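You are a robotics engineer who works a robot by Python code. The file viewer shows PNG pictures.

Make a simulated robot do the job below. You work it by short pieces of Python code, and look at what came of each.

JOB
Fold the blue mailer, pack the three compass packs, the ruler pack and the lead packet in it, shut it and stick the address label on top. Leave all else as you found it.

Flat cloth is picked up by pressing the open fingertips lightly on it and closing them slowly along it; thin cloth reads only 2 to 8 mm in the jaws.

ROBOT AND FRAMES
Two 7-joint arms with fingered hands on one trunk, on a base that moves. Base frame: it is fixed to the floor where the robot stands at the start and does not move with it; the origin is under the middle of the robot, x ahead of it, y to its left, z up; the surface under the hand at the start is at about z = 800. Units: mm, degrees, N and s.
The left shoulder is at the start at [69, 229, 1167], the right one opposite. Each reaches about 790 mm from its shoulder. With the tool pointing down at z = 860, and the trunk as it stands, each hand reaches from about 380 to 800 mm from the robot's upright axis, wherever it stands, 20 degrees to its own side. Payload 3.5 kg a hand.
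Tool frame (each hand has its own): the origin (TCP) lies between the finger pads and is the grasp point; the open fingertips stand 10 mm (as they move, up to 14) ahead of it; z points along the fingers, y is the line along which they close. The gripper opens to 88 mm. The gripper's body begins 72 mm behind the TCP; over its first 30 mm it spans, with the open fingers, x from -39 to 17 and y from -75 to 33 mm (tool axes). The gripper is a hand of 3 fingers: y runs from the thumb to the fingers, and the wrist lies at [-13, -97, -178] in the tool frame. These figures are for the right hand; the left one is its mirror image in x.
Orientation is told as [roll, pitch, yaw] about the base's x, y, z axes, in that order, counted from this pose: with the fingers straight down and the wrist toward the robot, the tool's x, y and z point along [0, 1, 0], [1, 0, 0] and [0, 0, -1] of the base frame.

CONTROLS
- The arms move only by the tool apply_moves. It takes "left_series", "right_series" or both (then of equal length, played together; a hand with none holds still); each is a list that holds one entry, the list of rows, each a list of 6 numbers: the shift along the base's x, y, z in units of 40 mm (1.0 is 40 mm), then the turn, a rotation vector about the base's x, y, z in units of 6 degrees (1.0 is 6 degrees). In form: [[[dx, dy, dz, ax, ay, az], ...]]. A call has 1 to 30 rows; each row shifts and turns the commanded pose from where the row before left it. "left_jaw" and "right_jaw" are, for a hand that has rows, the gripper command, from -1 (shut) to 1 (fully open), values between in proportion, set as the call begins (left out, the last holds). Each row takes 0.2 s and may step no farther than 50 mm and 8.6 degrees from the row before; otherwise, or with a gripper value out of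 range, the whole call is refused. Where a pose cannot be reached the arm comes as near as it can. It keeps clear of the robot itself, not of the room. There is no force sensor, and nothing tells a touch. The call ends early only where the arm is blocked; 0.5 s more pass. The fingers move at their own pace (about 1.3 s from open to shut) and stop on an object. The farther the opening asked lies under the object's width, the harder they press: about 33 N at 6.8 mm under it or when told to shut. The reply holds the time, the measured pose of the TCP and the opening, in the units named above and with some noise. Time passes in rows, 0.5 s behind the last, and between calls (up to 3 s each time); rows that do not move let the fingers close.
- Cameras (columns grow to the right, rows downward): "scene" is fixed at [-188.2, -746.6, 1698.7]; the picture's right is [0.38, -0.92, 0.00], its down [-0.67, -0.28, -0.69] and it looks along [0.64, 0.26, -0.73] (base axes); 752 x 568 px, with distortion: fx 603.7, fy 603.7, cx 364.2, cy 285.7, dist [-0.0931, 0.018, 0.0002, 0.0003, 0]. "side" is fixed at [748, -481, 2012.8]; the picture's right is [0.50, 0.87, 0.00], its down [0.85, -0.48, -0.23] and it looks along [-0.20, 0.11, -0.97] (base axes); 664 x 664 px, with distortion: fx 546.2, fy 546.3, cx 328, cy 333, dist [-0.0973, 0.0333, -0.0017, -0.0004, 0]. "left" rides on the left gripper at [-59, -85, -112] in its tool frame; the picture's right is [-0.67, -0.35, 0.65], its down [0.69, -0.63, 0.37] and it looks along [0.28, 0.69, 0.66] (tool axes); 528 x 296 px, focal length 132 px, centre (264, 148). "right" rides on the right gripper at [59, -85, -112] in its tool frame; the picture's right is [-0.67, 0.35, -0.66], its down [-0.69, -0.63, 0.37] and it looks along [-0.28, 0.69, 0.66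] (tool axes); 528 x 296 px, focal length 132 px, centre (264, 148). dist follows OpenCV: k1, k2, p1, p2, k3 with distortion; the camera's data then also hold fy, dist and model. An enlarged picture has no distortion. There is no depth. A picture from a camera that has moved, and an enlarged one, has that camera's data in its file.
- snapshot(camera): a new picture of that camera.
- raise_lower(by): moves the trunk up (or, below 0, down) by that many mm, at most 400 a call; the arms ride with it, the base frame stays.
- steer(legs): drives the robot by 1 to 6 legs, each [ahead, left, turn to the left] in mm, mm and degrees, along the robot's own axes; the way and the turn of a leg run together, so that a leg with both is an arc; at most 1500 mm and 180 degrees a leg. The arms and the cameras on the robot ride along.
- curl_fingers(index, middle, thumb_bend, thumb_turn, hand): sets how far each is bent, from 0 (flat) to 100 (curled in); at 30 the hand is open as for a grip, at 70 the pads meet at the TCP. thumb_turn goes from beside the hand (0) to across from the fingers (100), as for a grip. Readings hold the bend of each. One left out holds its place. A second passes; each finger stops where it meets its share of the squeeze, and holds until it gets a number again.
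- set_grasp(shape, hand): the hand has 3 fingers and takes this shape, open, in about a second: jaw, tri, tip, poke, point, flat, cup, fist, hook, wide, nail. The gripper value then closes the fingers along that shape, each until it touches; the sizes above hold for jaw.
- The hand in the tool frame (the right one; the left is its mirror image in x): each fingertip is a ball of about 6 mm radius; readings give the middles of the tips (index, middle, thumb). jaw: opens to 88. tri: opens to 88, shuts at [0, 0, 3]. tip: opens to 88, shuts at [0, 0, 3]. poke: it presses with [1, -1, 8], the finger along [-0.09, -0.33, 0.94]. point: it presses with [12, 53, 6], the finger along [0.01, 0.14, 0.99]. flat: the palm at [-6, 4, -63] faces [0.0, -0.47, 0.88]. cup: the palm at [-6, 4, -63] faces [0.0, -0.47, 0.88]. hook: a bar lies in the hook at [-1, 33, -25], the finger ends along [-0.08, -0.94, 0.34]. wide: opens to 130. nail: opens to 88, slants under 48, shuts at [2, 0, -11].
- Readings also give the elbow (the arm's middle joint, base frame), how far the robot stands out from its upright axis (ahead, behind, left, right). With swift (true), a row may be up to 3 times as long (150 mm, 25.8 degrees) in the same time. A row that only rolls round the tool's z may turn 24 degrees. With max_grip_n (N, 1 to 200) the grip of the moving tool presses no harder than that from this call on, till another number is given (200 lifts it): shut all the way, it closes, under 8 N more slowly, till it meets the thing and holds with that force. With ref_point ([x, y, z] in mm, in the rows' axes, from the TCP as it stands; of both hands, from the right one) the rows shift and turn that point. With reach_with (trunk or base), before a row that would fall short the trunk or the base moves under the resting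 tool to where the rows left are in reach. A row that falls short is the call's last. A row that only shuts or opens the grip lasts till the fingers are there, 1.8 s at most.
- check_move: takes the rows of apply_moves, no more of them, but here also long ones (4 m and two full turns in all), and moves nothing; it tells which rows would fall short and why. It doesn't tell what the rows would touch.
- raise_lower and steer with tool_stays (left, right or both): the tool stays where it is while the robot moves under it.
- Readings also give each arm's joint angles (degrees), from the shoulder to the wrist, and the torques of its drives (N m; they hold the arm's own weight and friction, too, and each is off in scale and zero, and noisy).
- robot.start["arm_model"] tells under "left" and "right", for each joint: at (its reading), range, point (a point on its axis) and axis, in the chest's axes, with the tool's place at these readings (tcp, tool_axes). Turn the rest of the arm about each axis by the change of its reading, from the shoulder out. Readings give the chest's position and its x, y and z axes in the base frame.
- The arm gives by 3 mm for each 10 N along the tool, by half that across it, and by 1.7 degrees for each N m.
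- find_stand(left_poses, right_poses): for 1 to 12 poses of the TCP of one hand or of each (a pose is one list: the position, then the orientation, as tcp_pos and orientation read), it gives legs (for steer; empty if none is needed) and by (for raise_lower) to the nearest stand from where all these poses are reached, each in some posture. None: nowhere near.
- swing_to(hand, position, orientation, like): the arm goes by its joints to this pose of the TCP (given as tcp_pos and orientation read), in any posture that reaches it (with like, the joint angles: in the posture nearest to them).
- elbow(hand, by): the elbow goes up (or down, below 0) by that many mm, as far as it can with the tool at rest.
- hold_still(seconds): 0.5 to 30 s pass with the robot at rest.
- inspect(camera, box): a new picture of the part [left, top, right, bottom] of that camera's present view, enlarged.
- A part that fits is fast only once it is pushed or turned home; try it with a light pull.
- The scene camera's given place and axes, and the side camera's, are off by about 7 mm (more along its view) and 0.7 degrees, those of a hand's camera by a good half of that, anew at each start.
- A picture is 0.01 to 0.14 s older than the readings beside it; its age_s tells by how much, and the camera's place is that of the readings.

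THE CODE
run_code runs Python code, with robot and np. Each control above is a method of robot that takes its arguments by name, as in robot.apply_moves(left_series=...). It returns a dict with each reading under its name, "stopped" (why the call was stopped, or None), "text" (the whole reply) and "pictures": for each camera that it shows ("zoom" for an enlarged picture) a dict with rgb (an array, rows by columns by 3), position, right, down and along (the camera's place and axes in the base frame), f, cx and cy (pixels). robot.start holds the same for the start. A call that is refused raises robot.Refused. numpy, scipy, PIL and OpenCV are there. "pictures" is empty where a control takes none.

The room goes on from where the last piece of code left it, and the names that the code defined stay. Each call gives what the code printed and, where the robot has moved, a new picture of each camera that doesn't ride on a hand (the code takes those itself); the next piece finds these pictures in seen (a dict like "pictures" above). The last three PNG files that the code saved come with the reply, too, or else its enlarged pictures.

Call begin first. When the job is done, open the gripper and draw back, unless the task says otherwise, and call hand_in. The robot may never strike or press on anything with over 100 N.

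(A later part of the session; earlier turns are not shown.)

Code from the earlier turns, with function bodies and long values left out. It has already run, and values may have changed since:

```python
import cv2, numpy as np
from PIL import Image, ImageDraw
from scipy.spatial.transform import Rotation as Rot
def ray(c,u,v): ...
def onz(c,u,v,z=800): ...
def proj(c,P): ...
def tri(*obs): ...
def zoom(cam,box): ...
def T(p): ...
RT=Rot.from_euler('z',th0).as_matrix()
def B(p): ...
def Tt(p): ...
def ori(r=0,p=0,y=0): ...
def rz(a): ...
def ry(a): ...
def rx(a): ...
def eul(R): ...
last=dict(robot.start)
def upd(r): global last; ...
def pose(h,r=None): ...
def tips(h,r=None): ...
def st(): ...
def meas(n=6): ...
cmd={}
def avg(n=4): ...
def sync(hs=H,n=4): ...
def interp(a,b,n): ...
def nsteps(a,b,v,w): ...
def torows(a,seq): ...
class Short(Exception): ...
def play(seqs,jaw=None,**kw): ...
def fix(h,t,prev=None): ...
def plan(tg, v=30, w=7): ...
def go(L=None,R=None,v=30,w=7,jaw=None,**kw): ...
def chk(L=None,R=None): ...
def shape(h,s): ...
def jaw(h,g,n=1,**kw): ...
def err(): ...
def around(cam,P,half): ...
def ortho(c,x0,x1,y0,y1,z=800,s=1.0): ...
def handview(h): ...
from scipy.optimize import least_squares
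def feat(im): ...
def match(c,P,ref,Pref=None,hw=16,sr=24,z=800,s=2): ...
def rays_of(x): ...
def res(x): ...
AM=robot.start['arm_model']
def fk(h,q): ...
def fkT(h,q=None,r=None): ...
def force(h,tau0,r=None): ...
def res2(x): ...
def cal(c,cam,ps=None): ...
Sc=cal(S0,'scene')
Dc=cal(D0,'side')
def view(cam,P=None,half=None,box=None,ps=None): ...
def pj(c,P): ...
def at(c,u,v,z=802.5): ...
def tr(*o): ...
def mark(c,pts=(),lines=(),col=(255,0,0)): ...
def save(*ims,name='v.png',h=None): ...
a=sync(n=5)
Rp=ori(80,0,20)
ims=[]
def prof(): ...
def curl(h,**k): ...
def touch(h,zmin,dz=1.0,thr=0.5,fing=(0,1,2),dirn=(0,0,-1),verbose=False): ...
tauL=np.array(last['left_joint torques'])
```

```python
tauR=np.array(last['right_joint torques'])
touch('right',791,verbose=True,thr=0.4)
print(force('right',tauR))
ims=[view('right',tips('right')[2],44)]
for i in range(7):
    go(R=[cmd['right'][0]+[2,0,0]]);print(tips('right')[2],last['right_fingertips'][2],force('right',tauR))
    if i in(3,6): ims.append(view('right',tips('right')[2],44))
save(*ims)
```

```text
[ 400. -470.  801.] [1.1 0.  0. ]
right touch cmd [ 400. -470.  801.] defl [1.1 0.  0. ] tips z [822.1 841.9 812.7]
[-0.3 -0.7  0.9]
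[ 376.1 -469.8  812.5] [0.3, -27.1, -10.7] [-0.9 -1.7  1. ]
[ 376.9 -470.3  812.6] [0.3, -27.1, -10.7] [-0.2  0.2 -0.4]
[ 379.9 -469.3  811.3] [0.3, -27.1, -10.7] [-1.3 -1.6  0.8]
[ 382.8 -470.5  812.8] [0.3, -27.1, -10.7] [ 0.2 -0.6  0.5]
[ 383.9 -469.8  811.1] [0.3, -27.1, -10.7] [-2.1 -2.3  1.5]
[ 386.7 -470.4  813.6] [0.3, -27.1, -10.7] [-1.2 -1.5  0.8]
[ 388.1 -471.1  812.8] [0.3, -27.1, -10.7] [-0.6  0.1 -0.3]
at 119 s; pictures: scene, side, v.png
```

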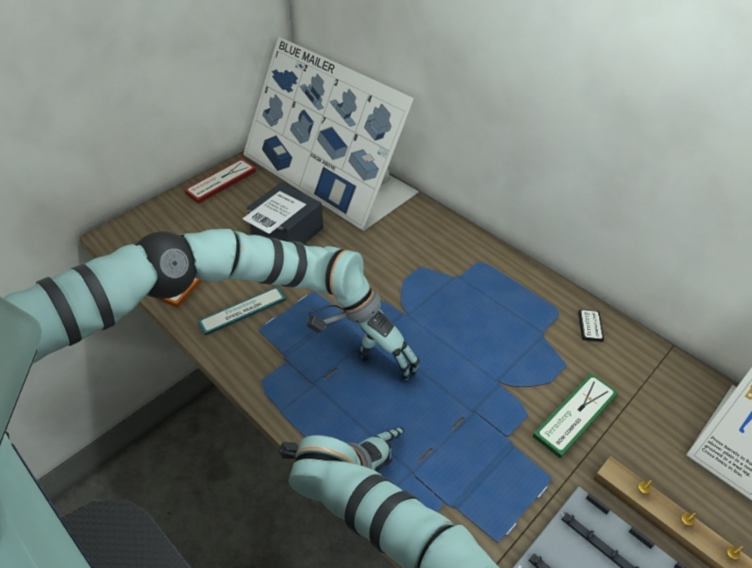

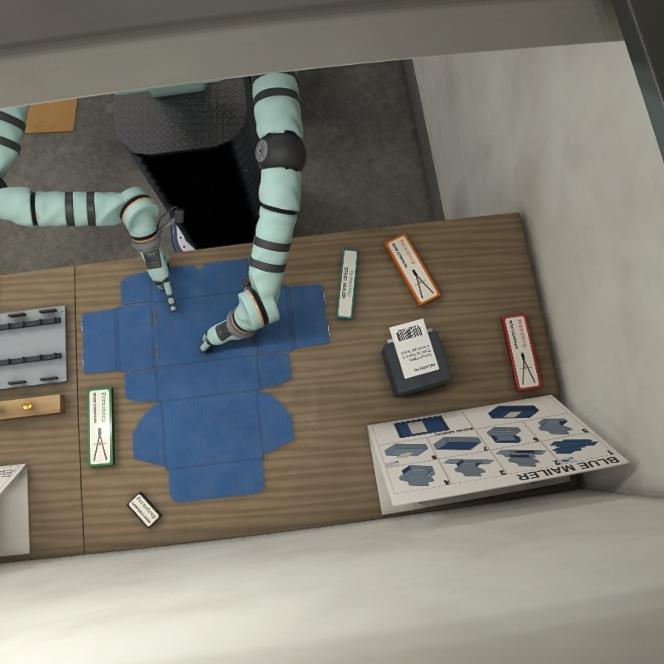

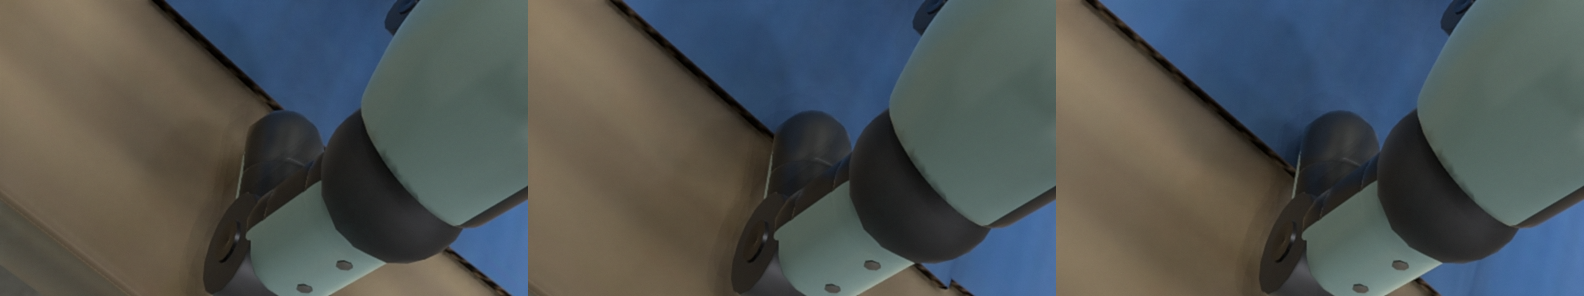

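```python
go(R=[[400,-470,801]],v=7)
tauR=np.array(last['right_joint torques'])
touch('right',791,verbose=False,thr=0.4,fing=(2,))
print(force('right',tauR))
ims=[view('right',tips('right')[2],44)]
for i in range(6):
    go(R=[cmd['right'][0]+[2,0,0]]);print(tips('right')[2],last['right_fingertips'][2],force('right',tauR))
    if i in(3,5): ims.append(view('right',tips('right')[2],44))
save(*ims)
```

```text
right touch cmd [ 400. -470.  793.] defl [0.  0.  1.4] tips z [816.8 836.6 808.2]
[-3.  -3.2  7.4]
[ 376.1 -470.2  807.5] [-0.5, -27.0, -11.3] [-3.4 -2.9  4.3]
[ 377.1 -471.1  807.1] [-0.5, -27.0, -11.3] [-2.4 -1.2  3.3]
[ 380.2 -469.3  805.9] [0.8, -27.0, -10.9] [-1.8 -0.1  2.5]
[ 380.9 -470.7  807.4] [-0.2, -28.0, -11.7] [-4.8 -3.1  4.1]
[ 381.4 -469.9  808.1] [-0.2, -27.6, -11.6] [-7.5 -3.9  6. ]
[ 382.8 -469.5  807.8] [0.8, -28.1, -11.2] [-7.1 -1.3  3.9]
at 127 s; pictures: scene, side, v.png
```

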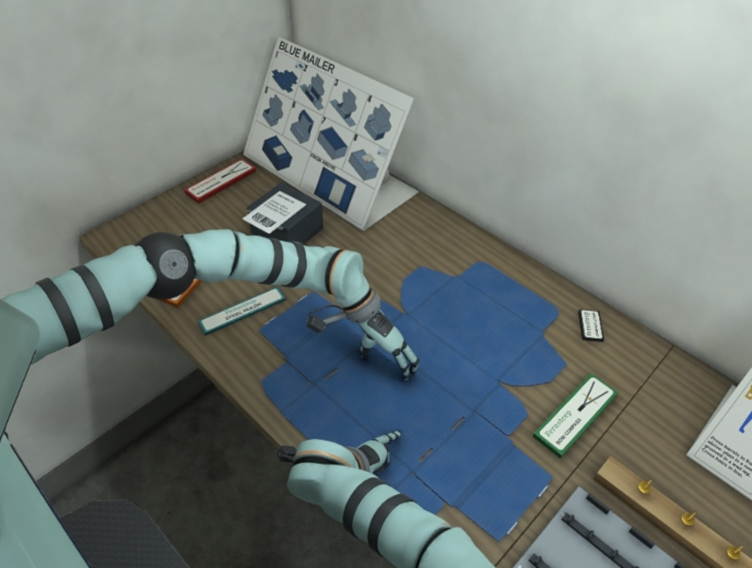

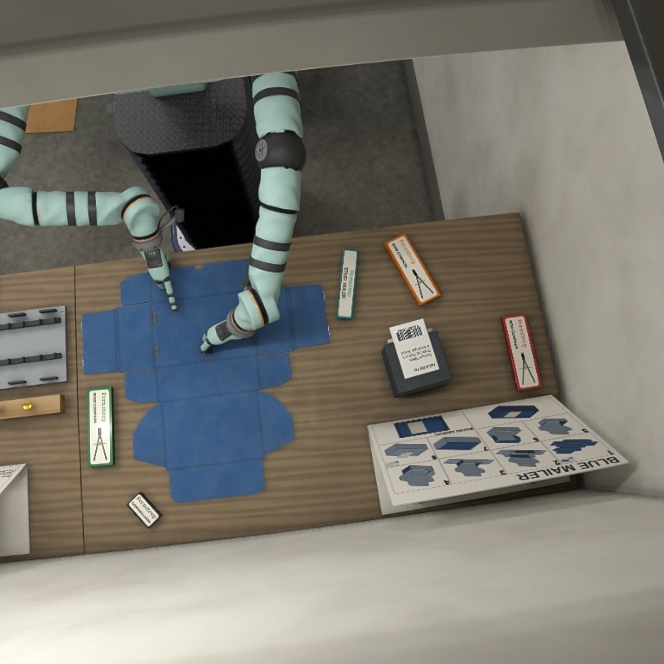

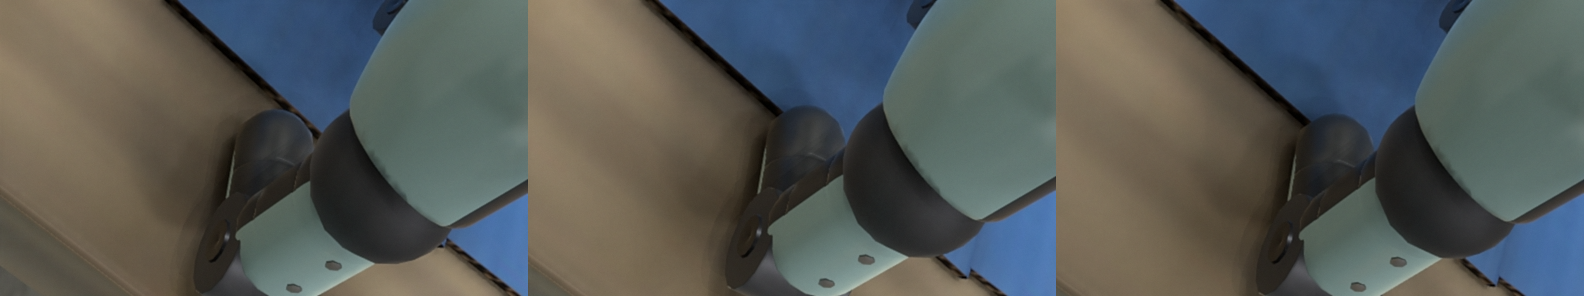

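```python
ims=[]
for i,(dx,dz) in enumerate([(0,2),(0,3),(0.3,3),(0.6,4),(1,4),(1.5,4)]):
    go(R=[cmd['right'][0]+[dx,0,dz]]);print(tips('right')[2],last['right_fingertips'][2],force('right',tauR))
    if i in(1,3,5): ims.append(view('right',tips('right')[2],60))
save(*ims)
```

```text
[ 384.2 -470.9  807.7] [-0.5, -27.4, -10.9] [-6.2 -3.1  1.8]
[ 384.6 -472.4  809. ] [-0.5, -27.4, -10.9] [-5.1 -2.3  0. ]
[ 384.7 -470.9  812.5] [-0.5, -27.4, -10.9] [-4.  -1.  -2.1]
[ 389.4 -468.   816.3] [1.0, -26.2, -10.4] [-1.7 -2.3 -0.4]
[ 389.1 -469.9  821.3] [1.0, -26.2, -10.4] [-1.7 -2.   0.4]
[ 391.9 -470.5  824.3] [1.0, -26.2, -10.4] [-2.5 -2.1  1.1]
at 131 s; pictures: scene, side, v.png
```

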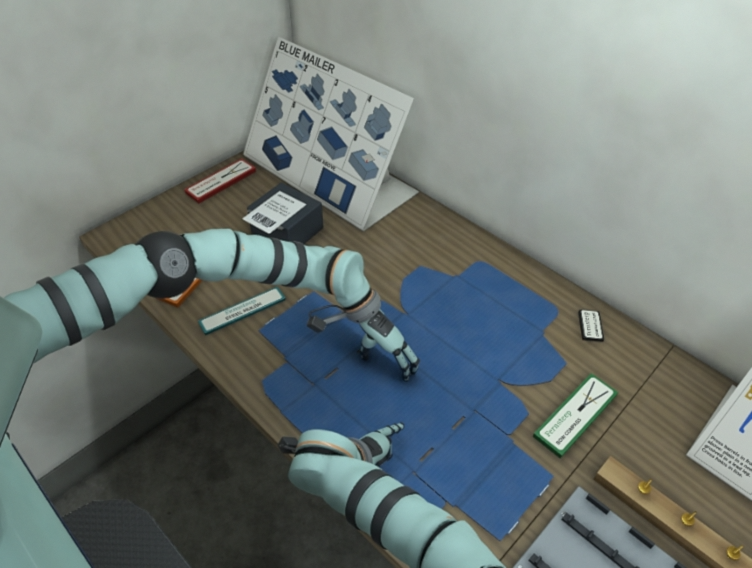

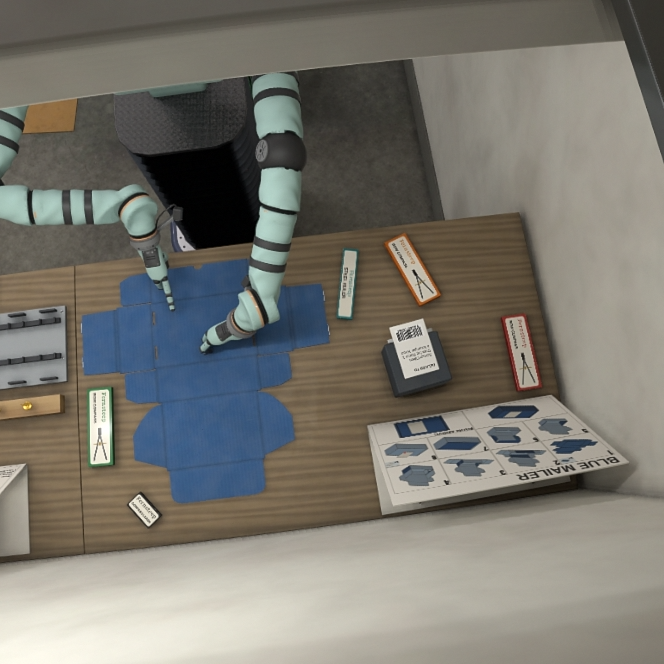

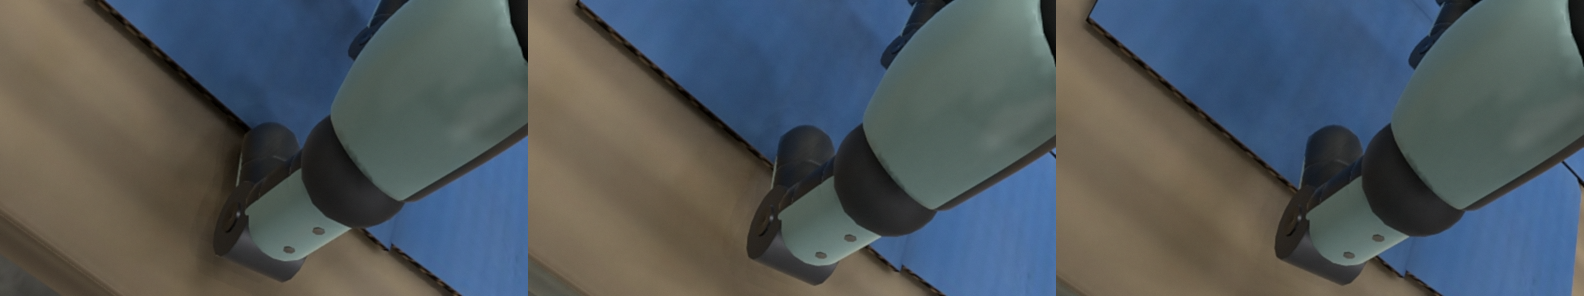

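```python
go(R=[[420,-520,880]],v=20)
go(L=[cmd['left'][0]+[0,0,1.0]],v=2)
go(L=[cmd['left'][0]+[-62,0,0]],v=8)
print(tips('left'),force('left',tauL))
def top(x0=280,x1=960,y0=-740,y1=-60,z=802.5,s=1,name='v.png',grid=50,cam='side',ret=False):
    c0=Dc if cam=='side' else Sc
    uv=pj(c0,[[a,b,z] for a in(x0,x1) for b in(y0,y1)]);W,Hh=(664,664) if cam=='side' else (752,568)
    box=[max(0,uv[:,0].min()),max(0,uv[:,1].min()),min(W,uv[:,0].max()),min(Hh,uv[:,1].max())]
    c=view(cam,box=box);im=Image.fromarray(ortho(c,x0,x1,y0,y1,z,s));d=ImageDraw.Draw(im)
    for X in range(int(np.ceil(x0/grid))*grid,int(x1),grid):
        r=(x1-X)*s;d.text((10,r-5),str(X),fill=(255,255,0))
        for Y in range(int(np.ceil(y0/grid))*grid,int(y1),grid):
            q=(y1-Y)*s;d.line([(q-2,r),(q+2,r)],fill=(255,255,0));d.line([(q,r-2),(q,r+2)],fill=(255,255,0))
    for Y in range(int(np.ceil(y0/grid))*grid,int(y1),grid): d.text(((y1-Y)*s-12,2),str(Y),fill=(255,255,0))
    if ret: return im
    im.save(name);return c
c=top()
```

```text
[[ 521.4 -392.3  809.6]
 [ 536.6 -388.7  810.9]
 [ 505.8 -311.4  810.3]] [2.8 1.8 8.5]
at 135 s; pictures: scene, side, v.png
```

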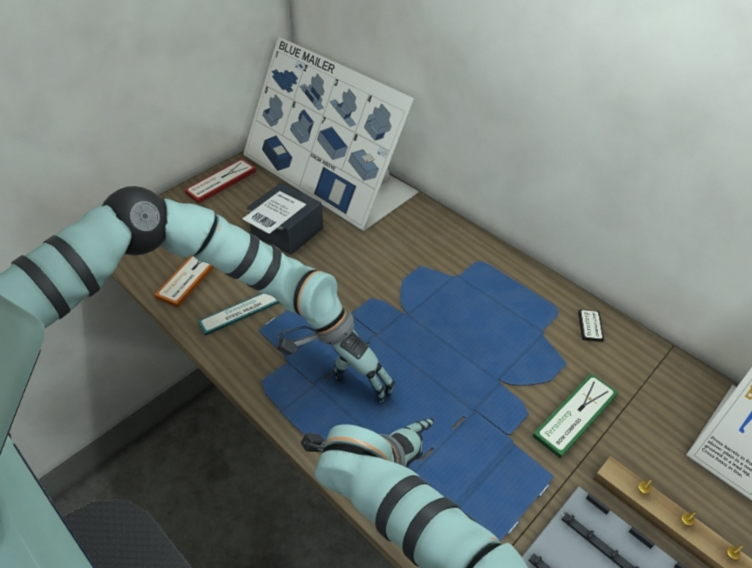

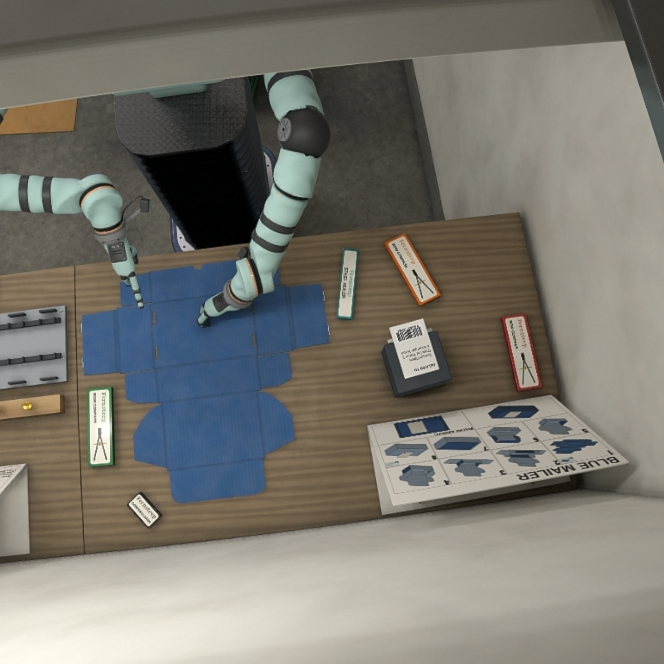

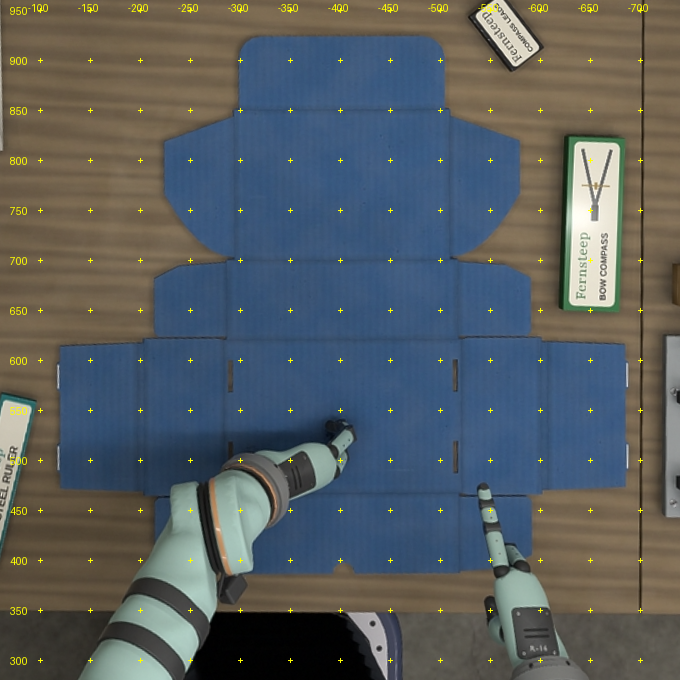

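```python
go(L=[cmd['left'][0]+[0,0,20]],v=10)
shape('left','tip');go(L=[([585,-380,825],ori(0,0,-75))],jaw={'left':1});upd(robot.hold_still(seconds=1))
print(last['left_fingertips'])
go(L=[[585,-380,815]],v=5);tauL=np.array(last['left_joint torques'])
touch('left',804,thr=0.4,fing=(0,2))
go(L=[cmd['left'][0]+[0,0,-1.5]],v=2);print(tips('left'),last['left_fingertips'],force('left',tauL))
go(L=[cmd['left'][0]+[-30,0,0]],v=6)
print(tips('left'),last['left_fingertips'],force('left',tauL))
c=top()
```

```text
[[-0.6, 48.0, 2.5], [6.9, -3.8, -38.9], [0.0, -50.3, 1.0]]
left touch cmd [ 585. -380.  811.] defl [0.  0.  0.5] tips z [807.3 848.7 809.1]
[[ 595.8 -428.9  807.2]
 [ 589.8 -376.9  848.5]
 [ 571.3 -333.3  808.8]] [[-0.6, 48.0, 2.5], [6.9, -3.8, -38.9], [0.2, -50.7, 0.7]] [-1.4  0.3  5.7]
[[ 566.8 -429.3  808.5]
 [ 559.3 -375.8  849.7]
 [ 541.4 -333.3  809.8]] [[0.3, 49.7, 2.4], [6.9, -3.8, -38.9], [0.6, -49.6, 0.9]] [1.2 1.4 3.3]
at 145 s; pictures: scene, side, v.png
```

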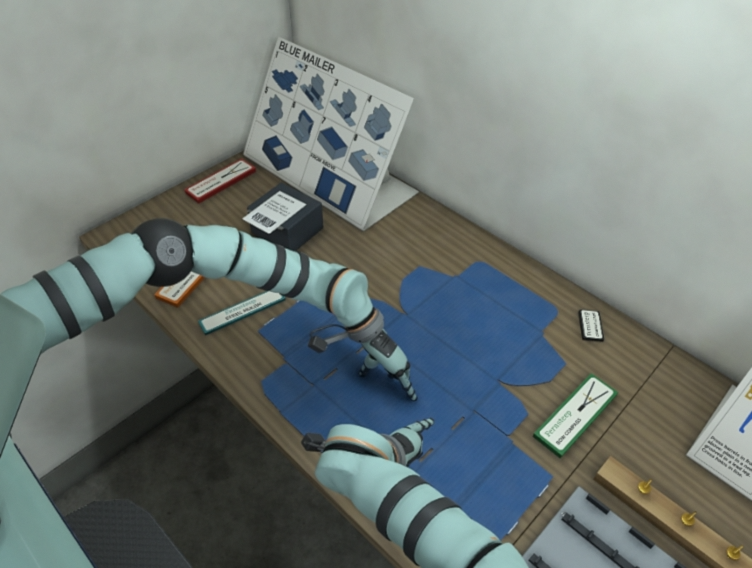

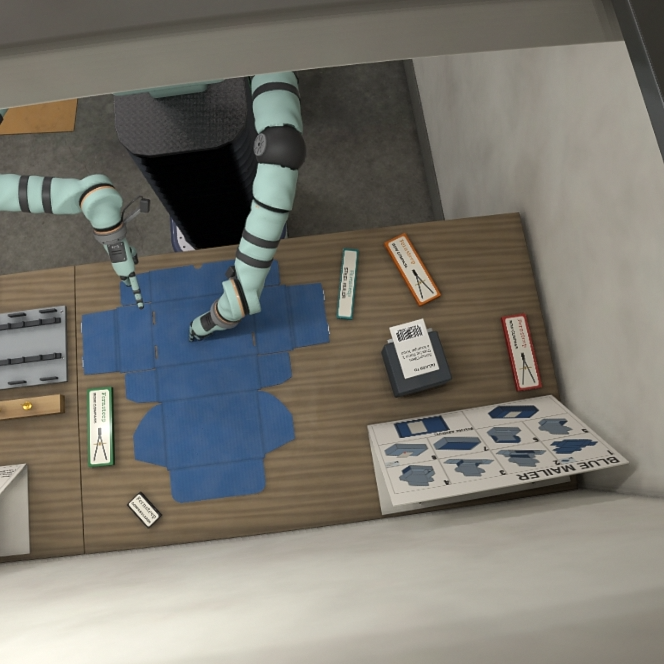

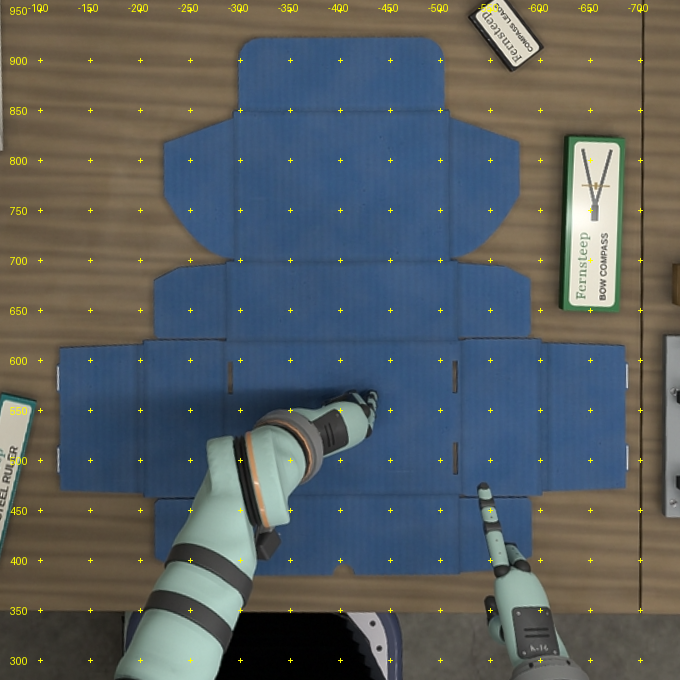

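```python
go(L=[cmd['left'][0]+[0,0,-3]],v=2);print(tips('left'),last['left_fingertips'],force('left',tauL))
for i in range(3):
    go(L=[cmd['left'][0]+[-8,0,0]],v=4)
    print(tips('left')[[0,2]].ravel(),last['left_fingertips'],force('left',tauL))
save(top(ret=True),view('left',cmd['left'][0],110),h=500)
```

```text
[[ 565.7 -430.7  806.3]
 [ 558.3 -377.3  847.6]
 [ 538.9 -335.3  808. ]] [[0.3, 49.7, 2.4], [6.9, -3.8, -38.9], [-1.1, -49.4, 0.7]] [1.  1.7 6. ]
[ 558.1 -430.4  806.9  533.9 -335.2  808.8] [[-0.7, 51.2, 1.2], [6.9, -3.8, -38.9], [0.4, -47.0, -0.3]] [3.4 2.6 7.9]
[ 548.7 -427.9  807.4  523.3 -335.7  809. ] [[-0.3, 48.4, 1.8], [6.9, -3.8, -38.9], [-1.1, -47.3, 0.7]] [ 4.7 -0.1  8.6]
[ 540.7 -425.9  806.9  514.4 -335.3  809.2] [[0.3, 46.9, 2.8], [6.9, -3.8, -38.9], [-1.6, -47.4, 0.3]] [ 6.6 -0.9  5.7]
at 149 s; pictures: scene, side, v.png
```

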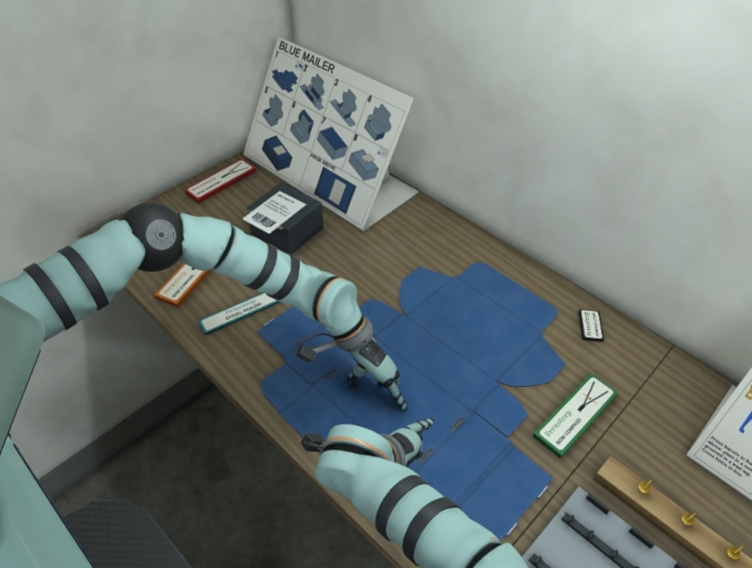

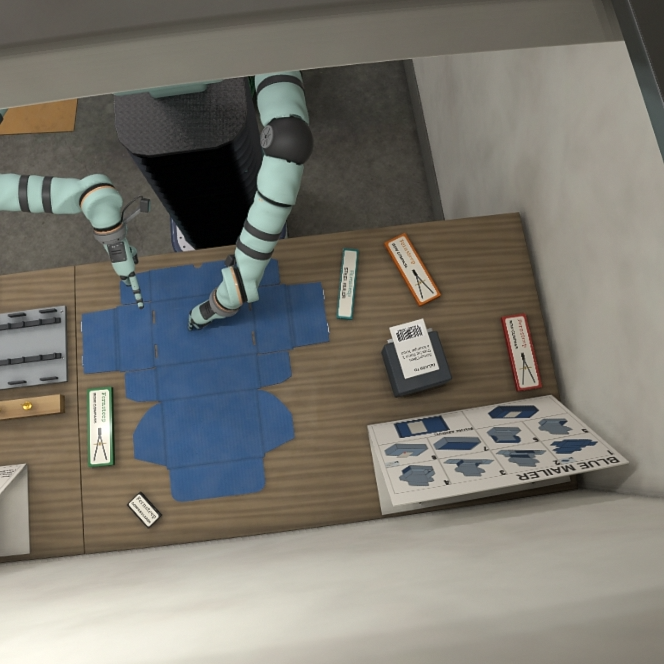

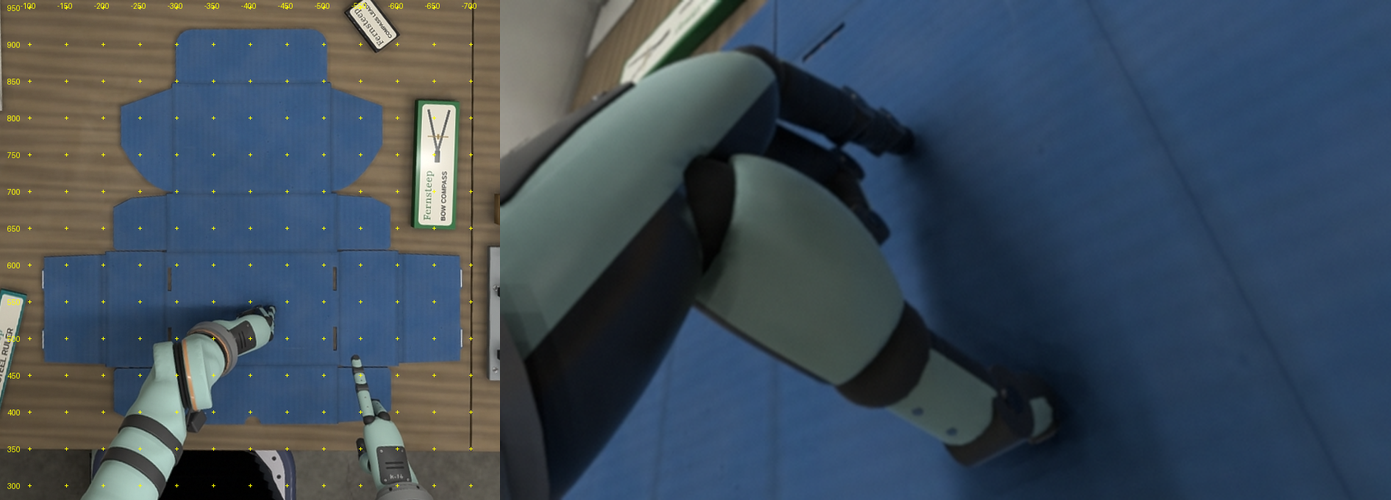

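```python
go(L=[cmd['left'][0]+[0,0,15]],v=8)
go(L=[([590,-385,822],ori(0,0,-85))],v=20)
go(L=[[590,-385,812]],v=5);tauL=np.array(last['left_joint torques'])
go(L=[[590,-385,806]],v=2);print(force('left',tauL),tips('left')[[0,2]])
go(R=[[398,-450,830]],v=20)
go(R=[[398,-450,800]],v=8)
a=avg(3);print(a['right'][0]-cmd['right'][0])
tauR=np.array(last['right_joint torques'])
go(R=[[398,-450,794]],v=2);print(tips('right')[2],force('right',tauR))
c=view('right',tips('right')[2],60)
for i in range(7):
    go(R=[cmd['right'][0]+[2,0,0]]);print(cmd['right'][0],tips('right')[2],last['right_fingertips'][2],force('right',tauR))
save(c,view('right',tips('right')[2],44))
```

```text
0.0, 93.0, 39.0, 97.0]
right_fingertips: [[9.8, 81.9, -19.7], [-7.1, -3.4, -39.8], [1.0, -26.2, -10.4]]
right_joint angles: [87.2, 57.0, -88.1, 122.8, 68.0, -87.8, 122.0]
right_joint torques: [11.29, 4.41, 4.84, -0.09, -0.36, -0.13, 0.09]
right_elbow: [-57.4, -842.9, 1147.5]
left joints allow a turn about the tool's z of: [0.0, 0.0]
trunk travel left (down, up): [-214.0, 241.0]
robot x, y, heading: [-207.3, -346.4, -22.6]
stands out: [690.0, 254.0, 306.0, 471.0]
chest position: [-188.4, -355.8, 1136.6]
chest axes: [[0.912, -0.3789, -0.1569], [0.3838, 0.9234, 0.0007], [0.1447, -0.0609, 0.9876]]
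Traceback (most recent call last):
  File "code24", line 3, in <module>
    go(L=[([590,-385,822],ori(0,0,-85))],v=20)
    ~~^^^^^^^^^^^^^^^^^^^^^^^^^^^^^^^^^^^^^^^^
  File "code9", line 59, in go
    return play(plan(tg,v,w),jaw,**kw)
  File "code9", line 39, in play
    raise Short()
Short
at 154 s; pictures: scene, side
```

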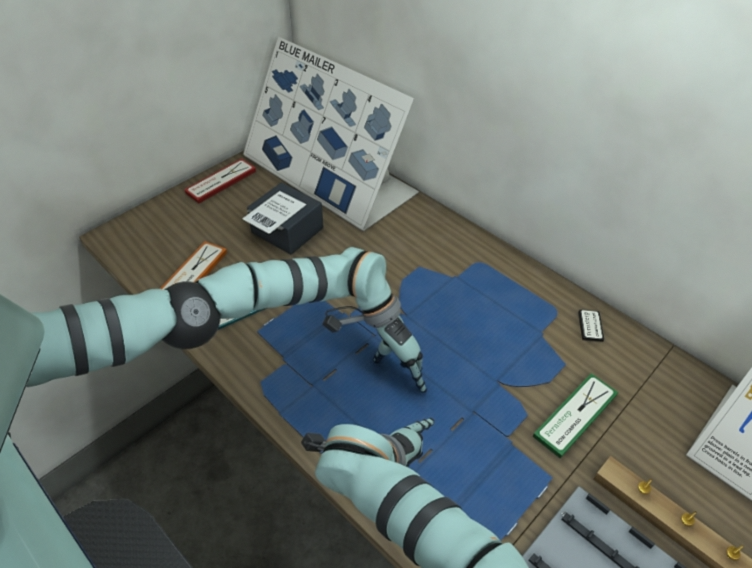

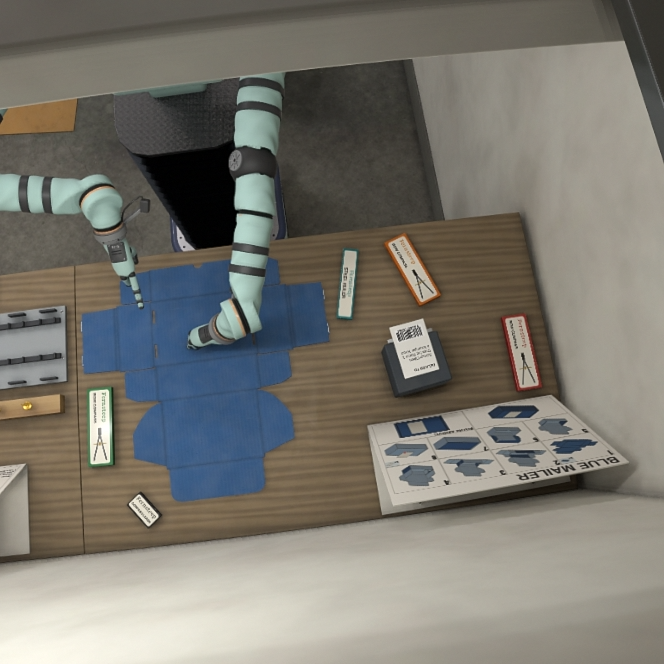

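```python
print(last['text'][:400]);st()
def play(seqs,jaw=None,**kw):
    n=max(len(s) for s in seqs.values())
    seqs={h:list(s)+[s[-1]]*(n-len(s)) for h,s in seqs.items()}
    for i in range(0,n,30):
        args=dict(kw)
        for h,s in seqs.items():
            args[h+'_series']=[torows(cmd[h],s[i:i+30])]
            if jaw and h in jaw and i==0: args[h+'_jaw']=float(jaw[h])
        r=upd(robot.apply_moves(**args))
        for h,s in seqs.items(): cmd[h]=s[i:i+30][-1]
        if r['stopped'] or 'short' in r['text']:
            print([l for l in r['text'].split('\n') if not l.startswith(('left_','right_','chest','stands','trunk','robot x','clock'))]); 
            for h in seqs: 
                print(h,'wanted',cmd[h][0],'at',pose(h)[0],eul(pose(h)[1]));cmd[h]=pose(h)
            raise Short()
    return r
go(L=[([580,-385,825],ori(0,0,-60))],v=20);sync(['left'],4)
go(L=[([580,-385,812],ori(0,0,-60))],v=5);tauL=np.array(last['left_joint torques'])
go(L=[[580,-385,806.5]],v=2);print(force('left',tauL),tips('left')[[0,2]])
go(R=[[398,-450,830]],v=20)
go(R=[[398,-450,800]],v=8)
a=avg(3);print(a['right'][0]-cmd['right'][0])
tauR=np.array(last['right_joint torques'])
go(R=[[398,-450,794]],v=2);print(tips('right')[2],force('right',tauR))
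c=view('right',tips('right')[2],60)
for i in range(7):
    go(R=[cmd['right'][0]+[2,0,0]]);print(cmd['right'][0],tips('right')[2],last['right_fingertips'][2],force('right',tauR))
save(c,view('right',tips('right')[2],44))
```

```text
clock: 153.6
left_tcp_pos: [389.6, -576.2, 820.0]
left_orientation: [-0.1, 0.1, -105.8]
left_grip_width: 86.0
left_shape: tip
left_bend: [31.0, 93.0, 33.0, 97.0]
left_fingertips: [[-0.2, 48.1, 1.4], [6.9, -3.8, -38.9], [-0.2, -50.3, 0.2]]
left_joint angles: [90.9, 9.7, -117.3, 12.7, -29.9, 71.4, 77.8]
left_joint torques: [15.75, 4.51, 0.89, -3.38, 0.4, 0.04, 0.08]
left_elbow: [199.9, -324.5, 1076.
left [ 579.1 -385.3  820. ] [ -0.1   0.1 -83.5] w 86.0 tip J [90.9, 9.7, -117.3, 12.7, -29.9, 71.4, 77.8] elb [ 308.1 -224.4 1076. ]
right [ 423.  -519.   880.8] [-0.1 -0.2  0.1] w 93.5 fingers J [87.2, 57.0, -88.1, 122.8, 68.0, -87.8, 122.0] elb [ 266.7 -801.6 1147.5]
robot [ -60.4 -399.2] -0.3 trunk [-214.0, 241.0] t 153.6
[ 0.5 -0.4  6.1] [[ 604.5 -428.5  807.3]
 [ 555.4 -342.6  806.8]]
[ 0.8 -0.7  1.3]
[ 373.3 -449.8  806.7] [-0.4 -1.7  3.8]
[ 400. -450.  794.] [ 374.3 -448.9  806.1] [0.1, -27.0, -10.8] [-2.8 -1.4  4.8]
[ 402. -450.  794.] [ 376.  -450.1  807.1] [0.1, -27.0, -10.8] [-1.2  0.6  2.9]
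[ 404. -450.  794.] [ 380.  -450.8  807.8] [0.5, -26.3, -11.3] [-1.6  0.6  2.9]
[ 406. -450.  794.] [ 381.6 -449.9  807.3] [0.5, -26.3, -11.3] [-2.6 -1.   4.6]
[ 408. -450.  794.] [ 381.  -451.2  807.6] [0.4, -26.4, -10.9] [-5.1 -1.9  5.3]
[ 410. -450.  794.] [ 381.3 -450.6  807. ] [0.4, -28.4, -10.9] [-6.8 -1.5  6. ]
[ 412. -450.  794.] [ 382.2 -449.8  806.9] [0.4, -28.4, -10.9] [-5.7 -0.8  3.5]
at 170 s; pictures: scene, side, v.png
```

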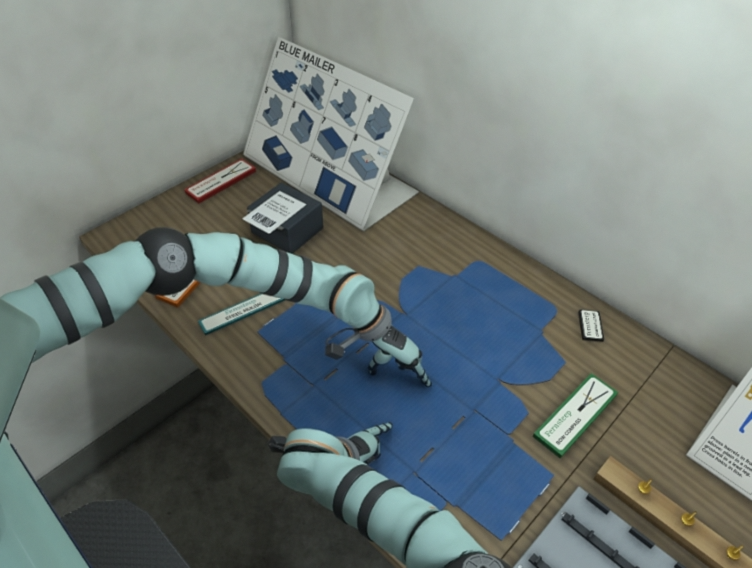

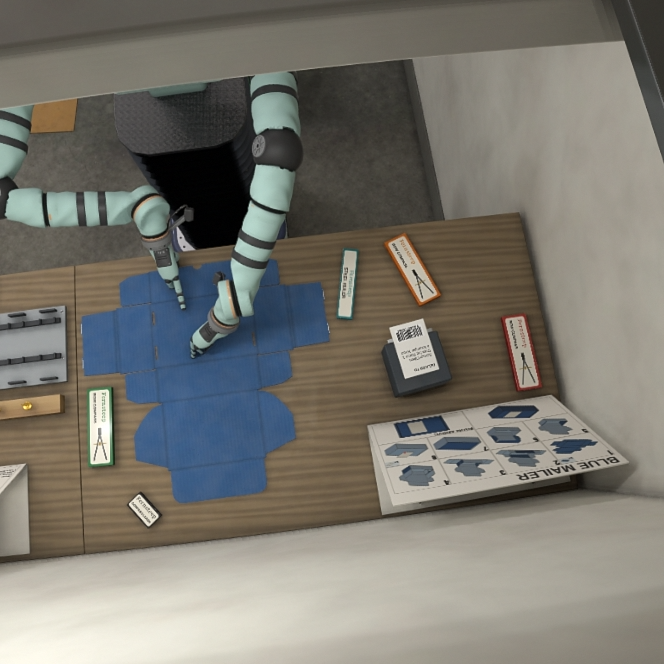

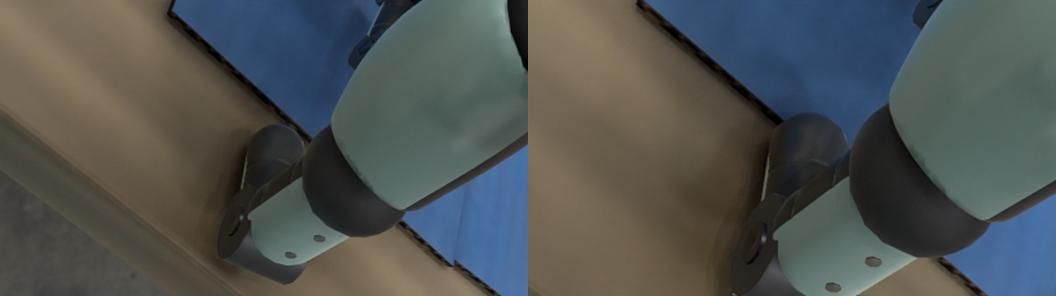

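```python
go(L=[cmd['left'][0]+[0,0,-4]],v=2);print(force('left',tauL),tips('left')[[0,2]],last['left_fingertips'])
ims=[]
for i,(dx,dz) in enumerate([(1.5,0),(0.3,2),(0.5,3),(0.7,3),(0.8,3),(1,3),(1,3)]):
    go(R=[cmd['right'][0]+[dx,0,dz]]);print(cmd['right'][0],tips('right')[2],last['right_fingertips'][2],force('right',tauR))
    if i in(2,4,6): ims.append(view('right',tips('right')[2],60))
save(*ims)
```

```text
[ 0.   1.6 12.6] [[ 606.  -428.4  807.6]
 [ 556.4 -343.3  808.9]] [[-0.1, 50.8, 1.0], [6.9, -3.8, -38.9], [-0.5, -47.8, 0.9]]
[ 413.5 -450.   794. ] [ 385.1 -450.6  806.9] [0.4, -28.4, -10.9] [-8.3 -2.8  5.1]
[ 413.8 -450.   796. ] [ 386.6 -451.   808.2] [0.4, -28.4, -10.9] [-4.8  0.4 -1.5]
[ 414.3 -450.   799. ] [ 387.7 -451.1  811.1] [0.4, -28.4, -10.9] [-6.2 -1.4  0. ]
[ 415. -450.  802.] [ 387.4 -450.5  814.4] [0.4, -28.4, -10.9] [-5.3 -0.1 -1.1]
[ 415.8 -450.   805. ] [ 387.3 -449.6  816.7] [0.4, -28.4, -10.9] [-5.6 -0.3 -2. ]
[ 416.8 -450.   808. ] [ 391.9 -450.6  821.9] [0.7, -26.3, -11.5] [ 0.5  1.2 -1.5]
[ 417.8 -450.   811. ] [ 392.9 -449.9  823.4] [0.7, -26.3, -11.5] [ 0.6  0.8 -1.9]
at 179 s; pictures: scene, side, v.png
```

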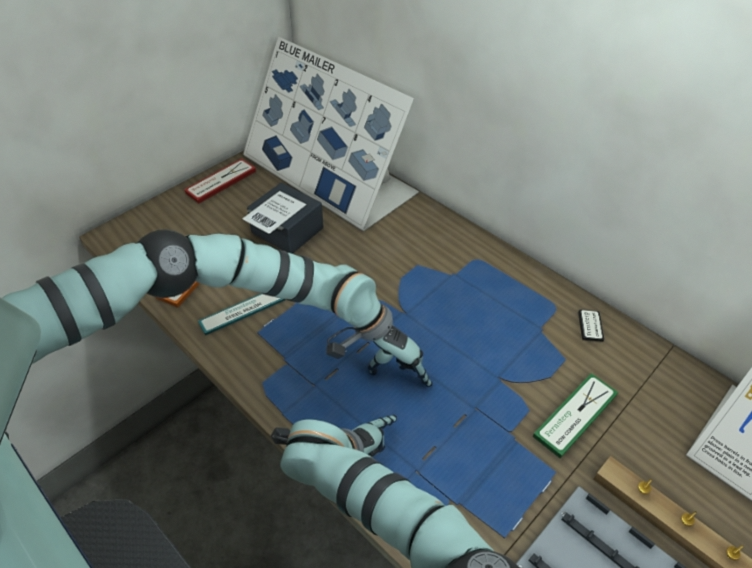

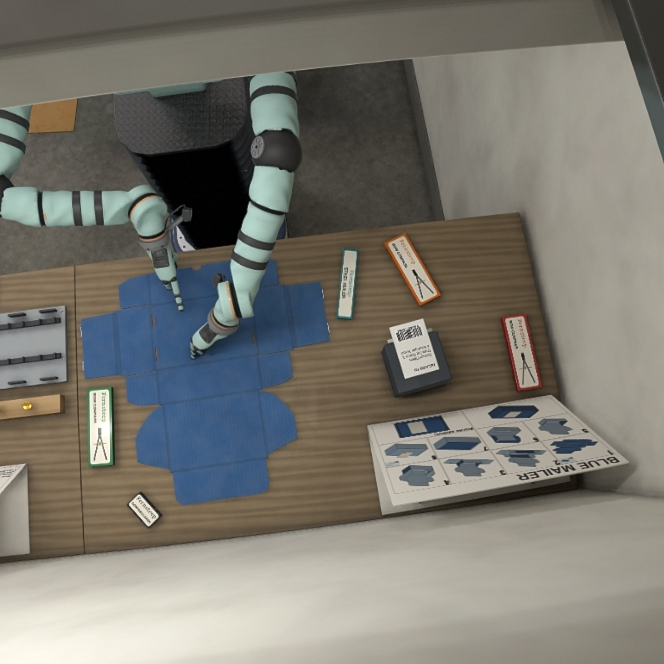

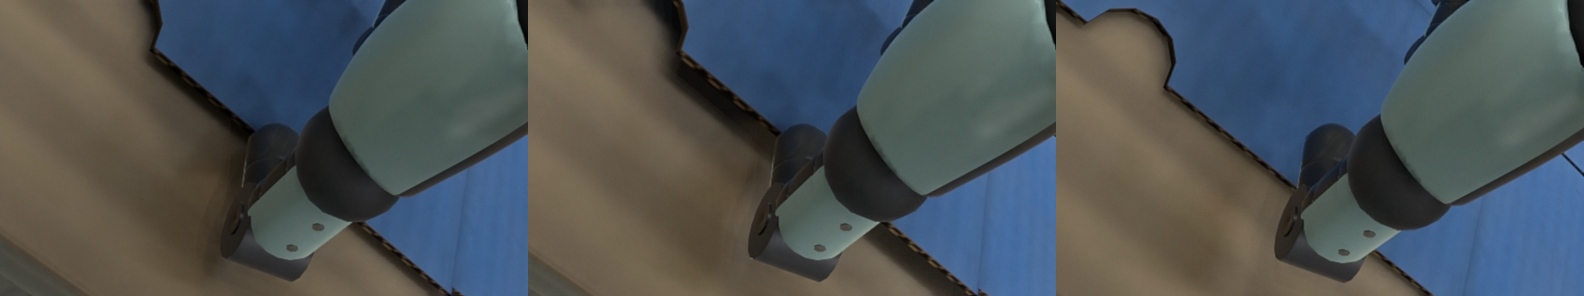

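```python
go(L=[cmd['left'][0]+[0,0,40]],R=[cmd['right'][0]+[-10,0,50]],v=15)
shape('left','poke');shape('right','poke')
go(L=[([560,-170,900],ori(0,0,0))],R=[([560,-610,900],ori(0,0,0))])
go(L=[[650,-150,900]],R=[[640,-640,900]])
c=top(330,760,-740,-60,s=1.3);st()
```

```text
['left hand out of reach, approached as far as the arm can: row 7 (row 7: joint 5, 7 at its end (1 is at the shoulder); short by 20.0 mm and 6.0 degrees)', "left joints allow a turn about the tool's z of: [80.0, 0.0]", "right joints allow a turn about the tool's z of: [100.0, -130.0]"]
left wanted [ 560. -170.  900.] at [ 566.1 -237.6  882.7] [ -0.4   0.  -19.6]
right wanted [ 560. -610.  900.] at [ 526.7 -575.3  890. ] [-0.1 -0.1  0.1]
Traceback (most recent call last):
  File "code27", line 4, in <module>
    go(L=[([560,-170,900],ori(0,0,0))],R=[([560,-610,900],ori(0,0,0))])
    ~~^^^^^^^^^^^^^^^^^^^^^^^^^^^^^^^^^^^^^^^^^^^^^^^^^^^^^^^^^^^^^^^^^
  File "code9", line 59, in go
    return play(plan(tg,v,w),jaw,**kw)
  File "code25", line 17, in play
    raise Short()
Short
at 188 s; pictures: scene, side
```

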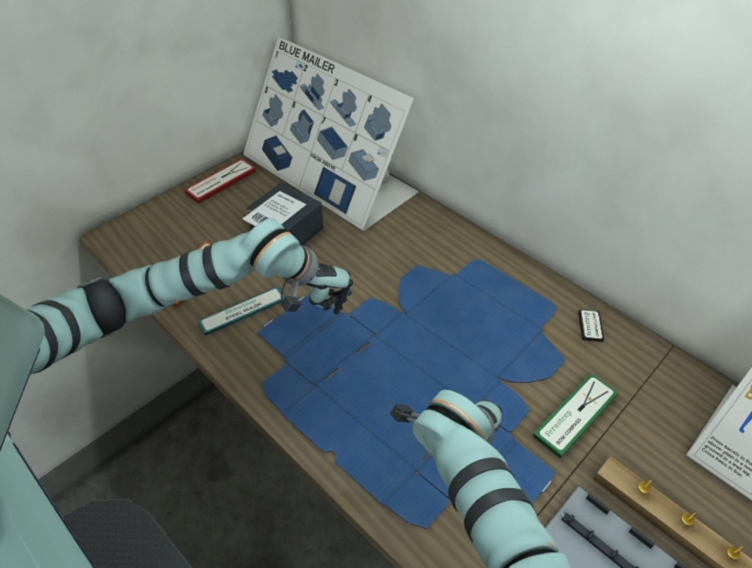

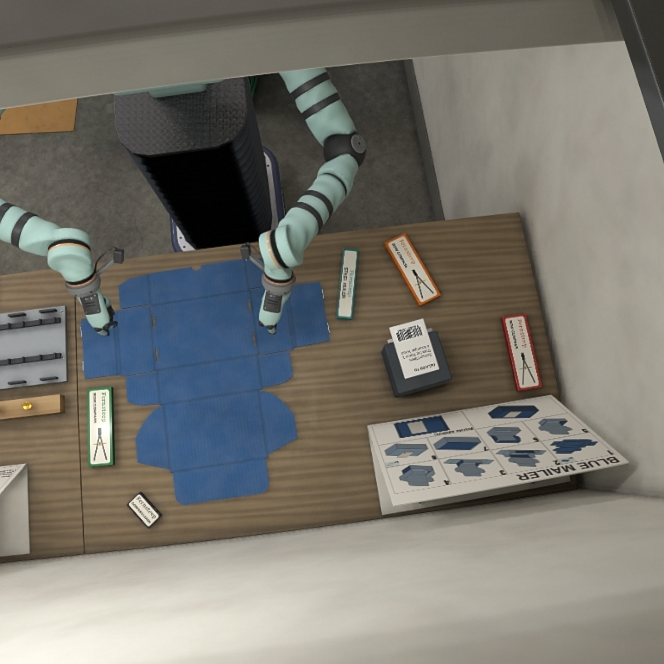

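```python
def swing(h,p,R,like=None):
    k=dict(hand=h,position=[float(a) for a in B(p)],orientation=[float(a) for a in eul(RT@R)])
    if like is not None:k['like']=[float(a) for a in like]
    r=upd(robot.swing_to(**k));cmd[h]=(np.array(p,float),R);return r
LIM=np.array(AM['left']['range'])
def ik(h,p,R,q0,wq=0.02):
    q0=np.clip(np.array(q0,float),LIM[:,0]+1,LIM[:,1]-1)
    def f(q):
        a,b,_,_=fkT(h,q);return np.r_[a-p,np.degrees(Rot.from_matrix(b@R.T).as_rotvec())*3,(q-q0)*wq]
    s=least_squares(f,q0,bounds=(LIM[:,0],LIM[:,1]));return s.x,np.linalg.norm(s.fun[:6])
st()
go(L=[[540,-220,980]],R=[[560,-610,900]])
print(ik('left',np.array([540,-200,980]),ori(),[57,52,-47,116,70,-103,97]))
swing('left',[540,-200,980],ori(),like=[57,52,-47,116,70,-103,97]);st()
go(L=[[650,-150,900]],R=[[640,-640,900]])
c=top(330,760,-740,-60,s=1.3);st()
```

```text
left [ 566.1 -237.6  882.7] [ -0.4   0.  -19.6] w 0.0 poke J [55.3, 36.4, -29.3, 85.7, -163.0, 87.2, 173.6] elb [245.6 -36.2 987.9]
right [ 526.7 -575.3  890. ] [-0.1 -0.1  0.1] w 0.1 poke J [86.1, 59.1, -84.3, 100.8, 70.7, -69.9, 94.1] elb [ 261.4 -813.6 1149.2]
robot [ -60.4 -399.2] -0.3 trunk [-214.0, 240.0] t 188.5
(array([  67.4,   52.9,  -40.5,   98.9,   80.7, -101.7,   81.6]), np.float64(0.006543509889380446))
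left [ 538.5 -199.4  979.6] [ 0.1  0.  -0.2] w 0.0 poke J [69.4, 55.7, -44.0, 99.9, 81.9, -98.9, 82.2] elb [ 248.5   18.8 1090.5]
right [ 563.  -608.7  901.5] [0.1 0.1 0.1] w 0.1 poke J [86.1, 60.2, -82.9, 92.0, 75.2, -64.3, 81.6] elb [ 260.4 -814.6 1151.3]
robot [ -60.4 -399.2] -0.3 trunk [-214.0, 240.0] t 194.1
left [ 649.9 -150.4  899.1] [ 0.  -0.1 -0.2] w 0.0 poke J [70.4, 42.4, -43.9, 60.7, 70.0, -73.8, 49.6] elb [ 282.5  -34.8 1060.7]
right [ 643.3 -640.2  901.9] [0.1 0.1 0.1] w 0.1 poke J [86.7, 50.3, -81.4, 64.1, 85.1, -56.4, 57.5] elb [ 288.  -769.7 1137.9]
robot [ -60.4 -399.2] -0.3 trunk [-214.0, 240.0] t 196.2
at 196 s; pictures: scene, side, v.png
```

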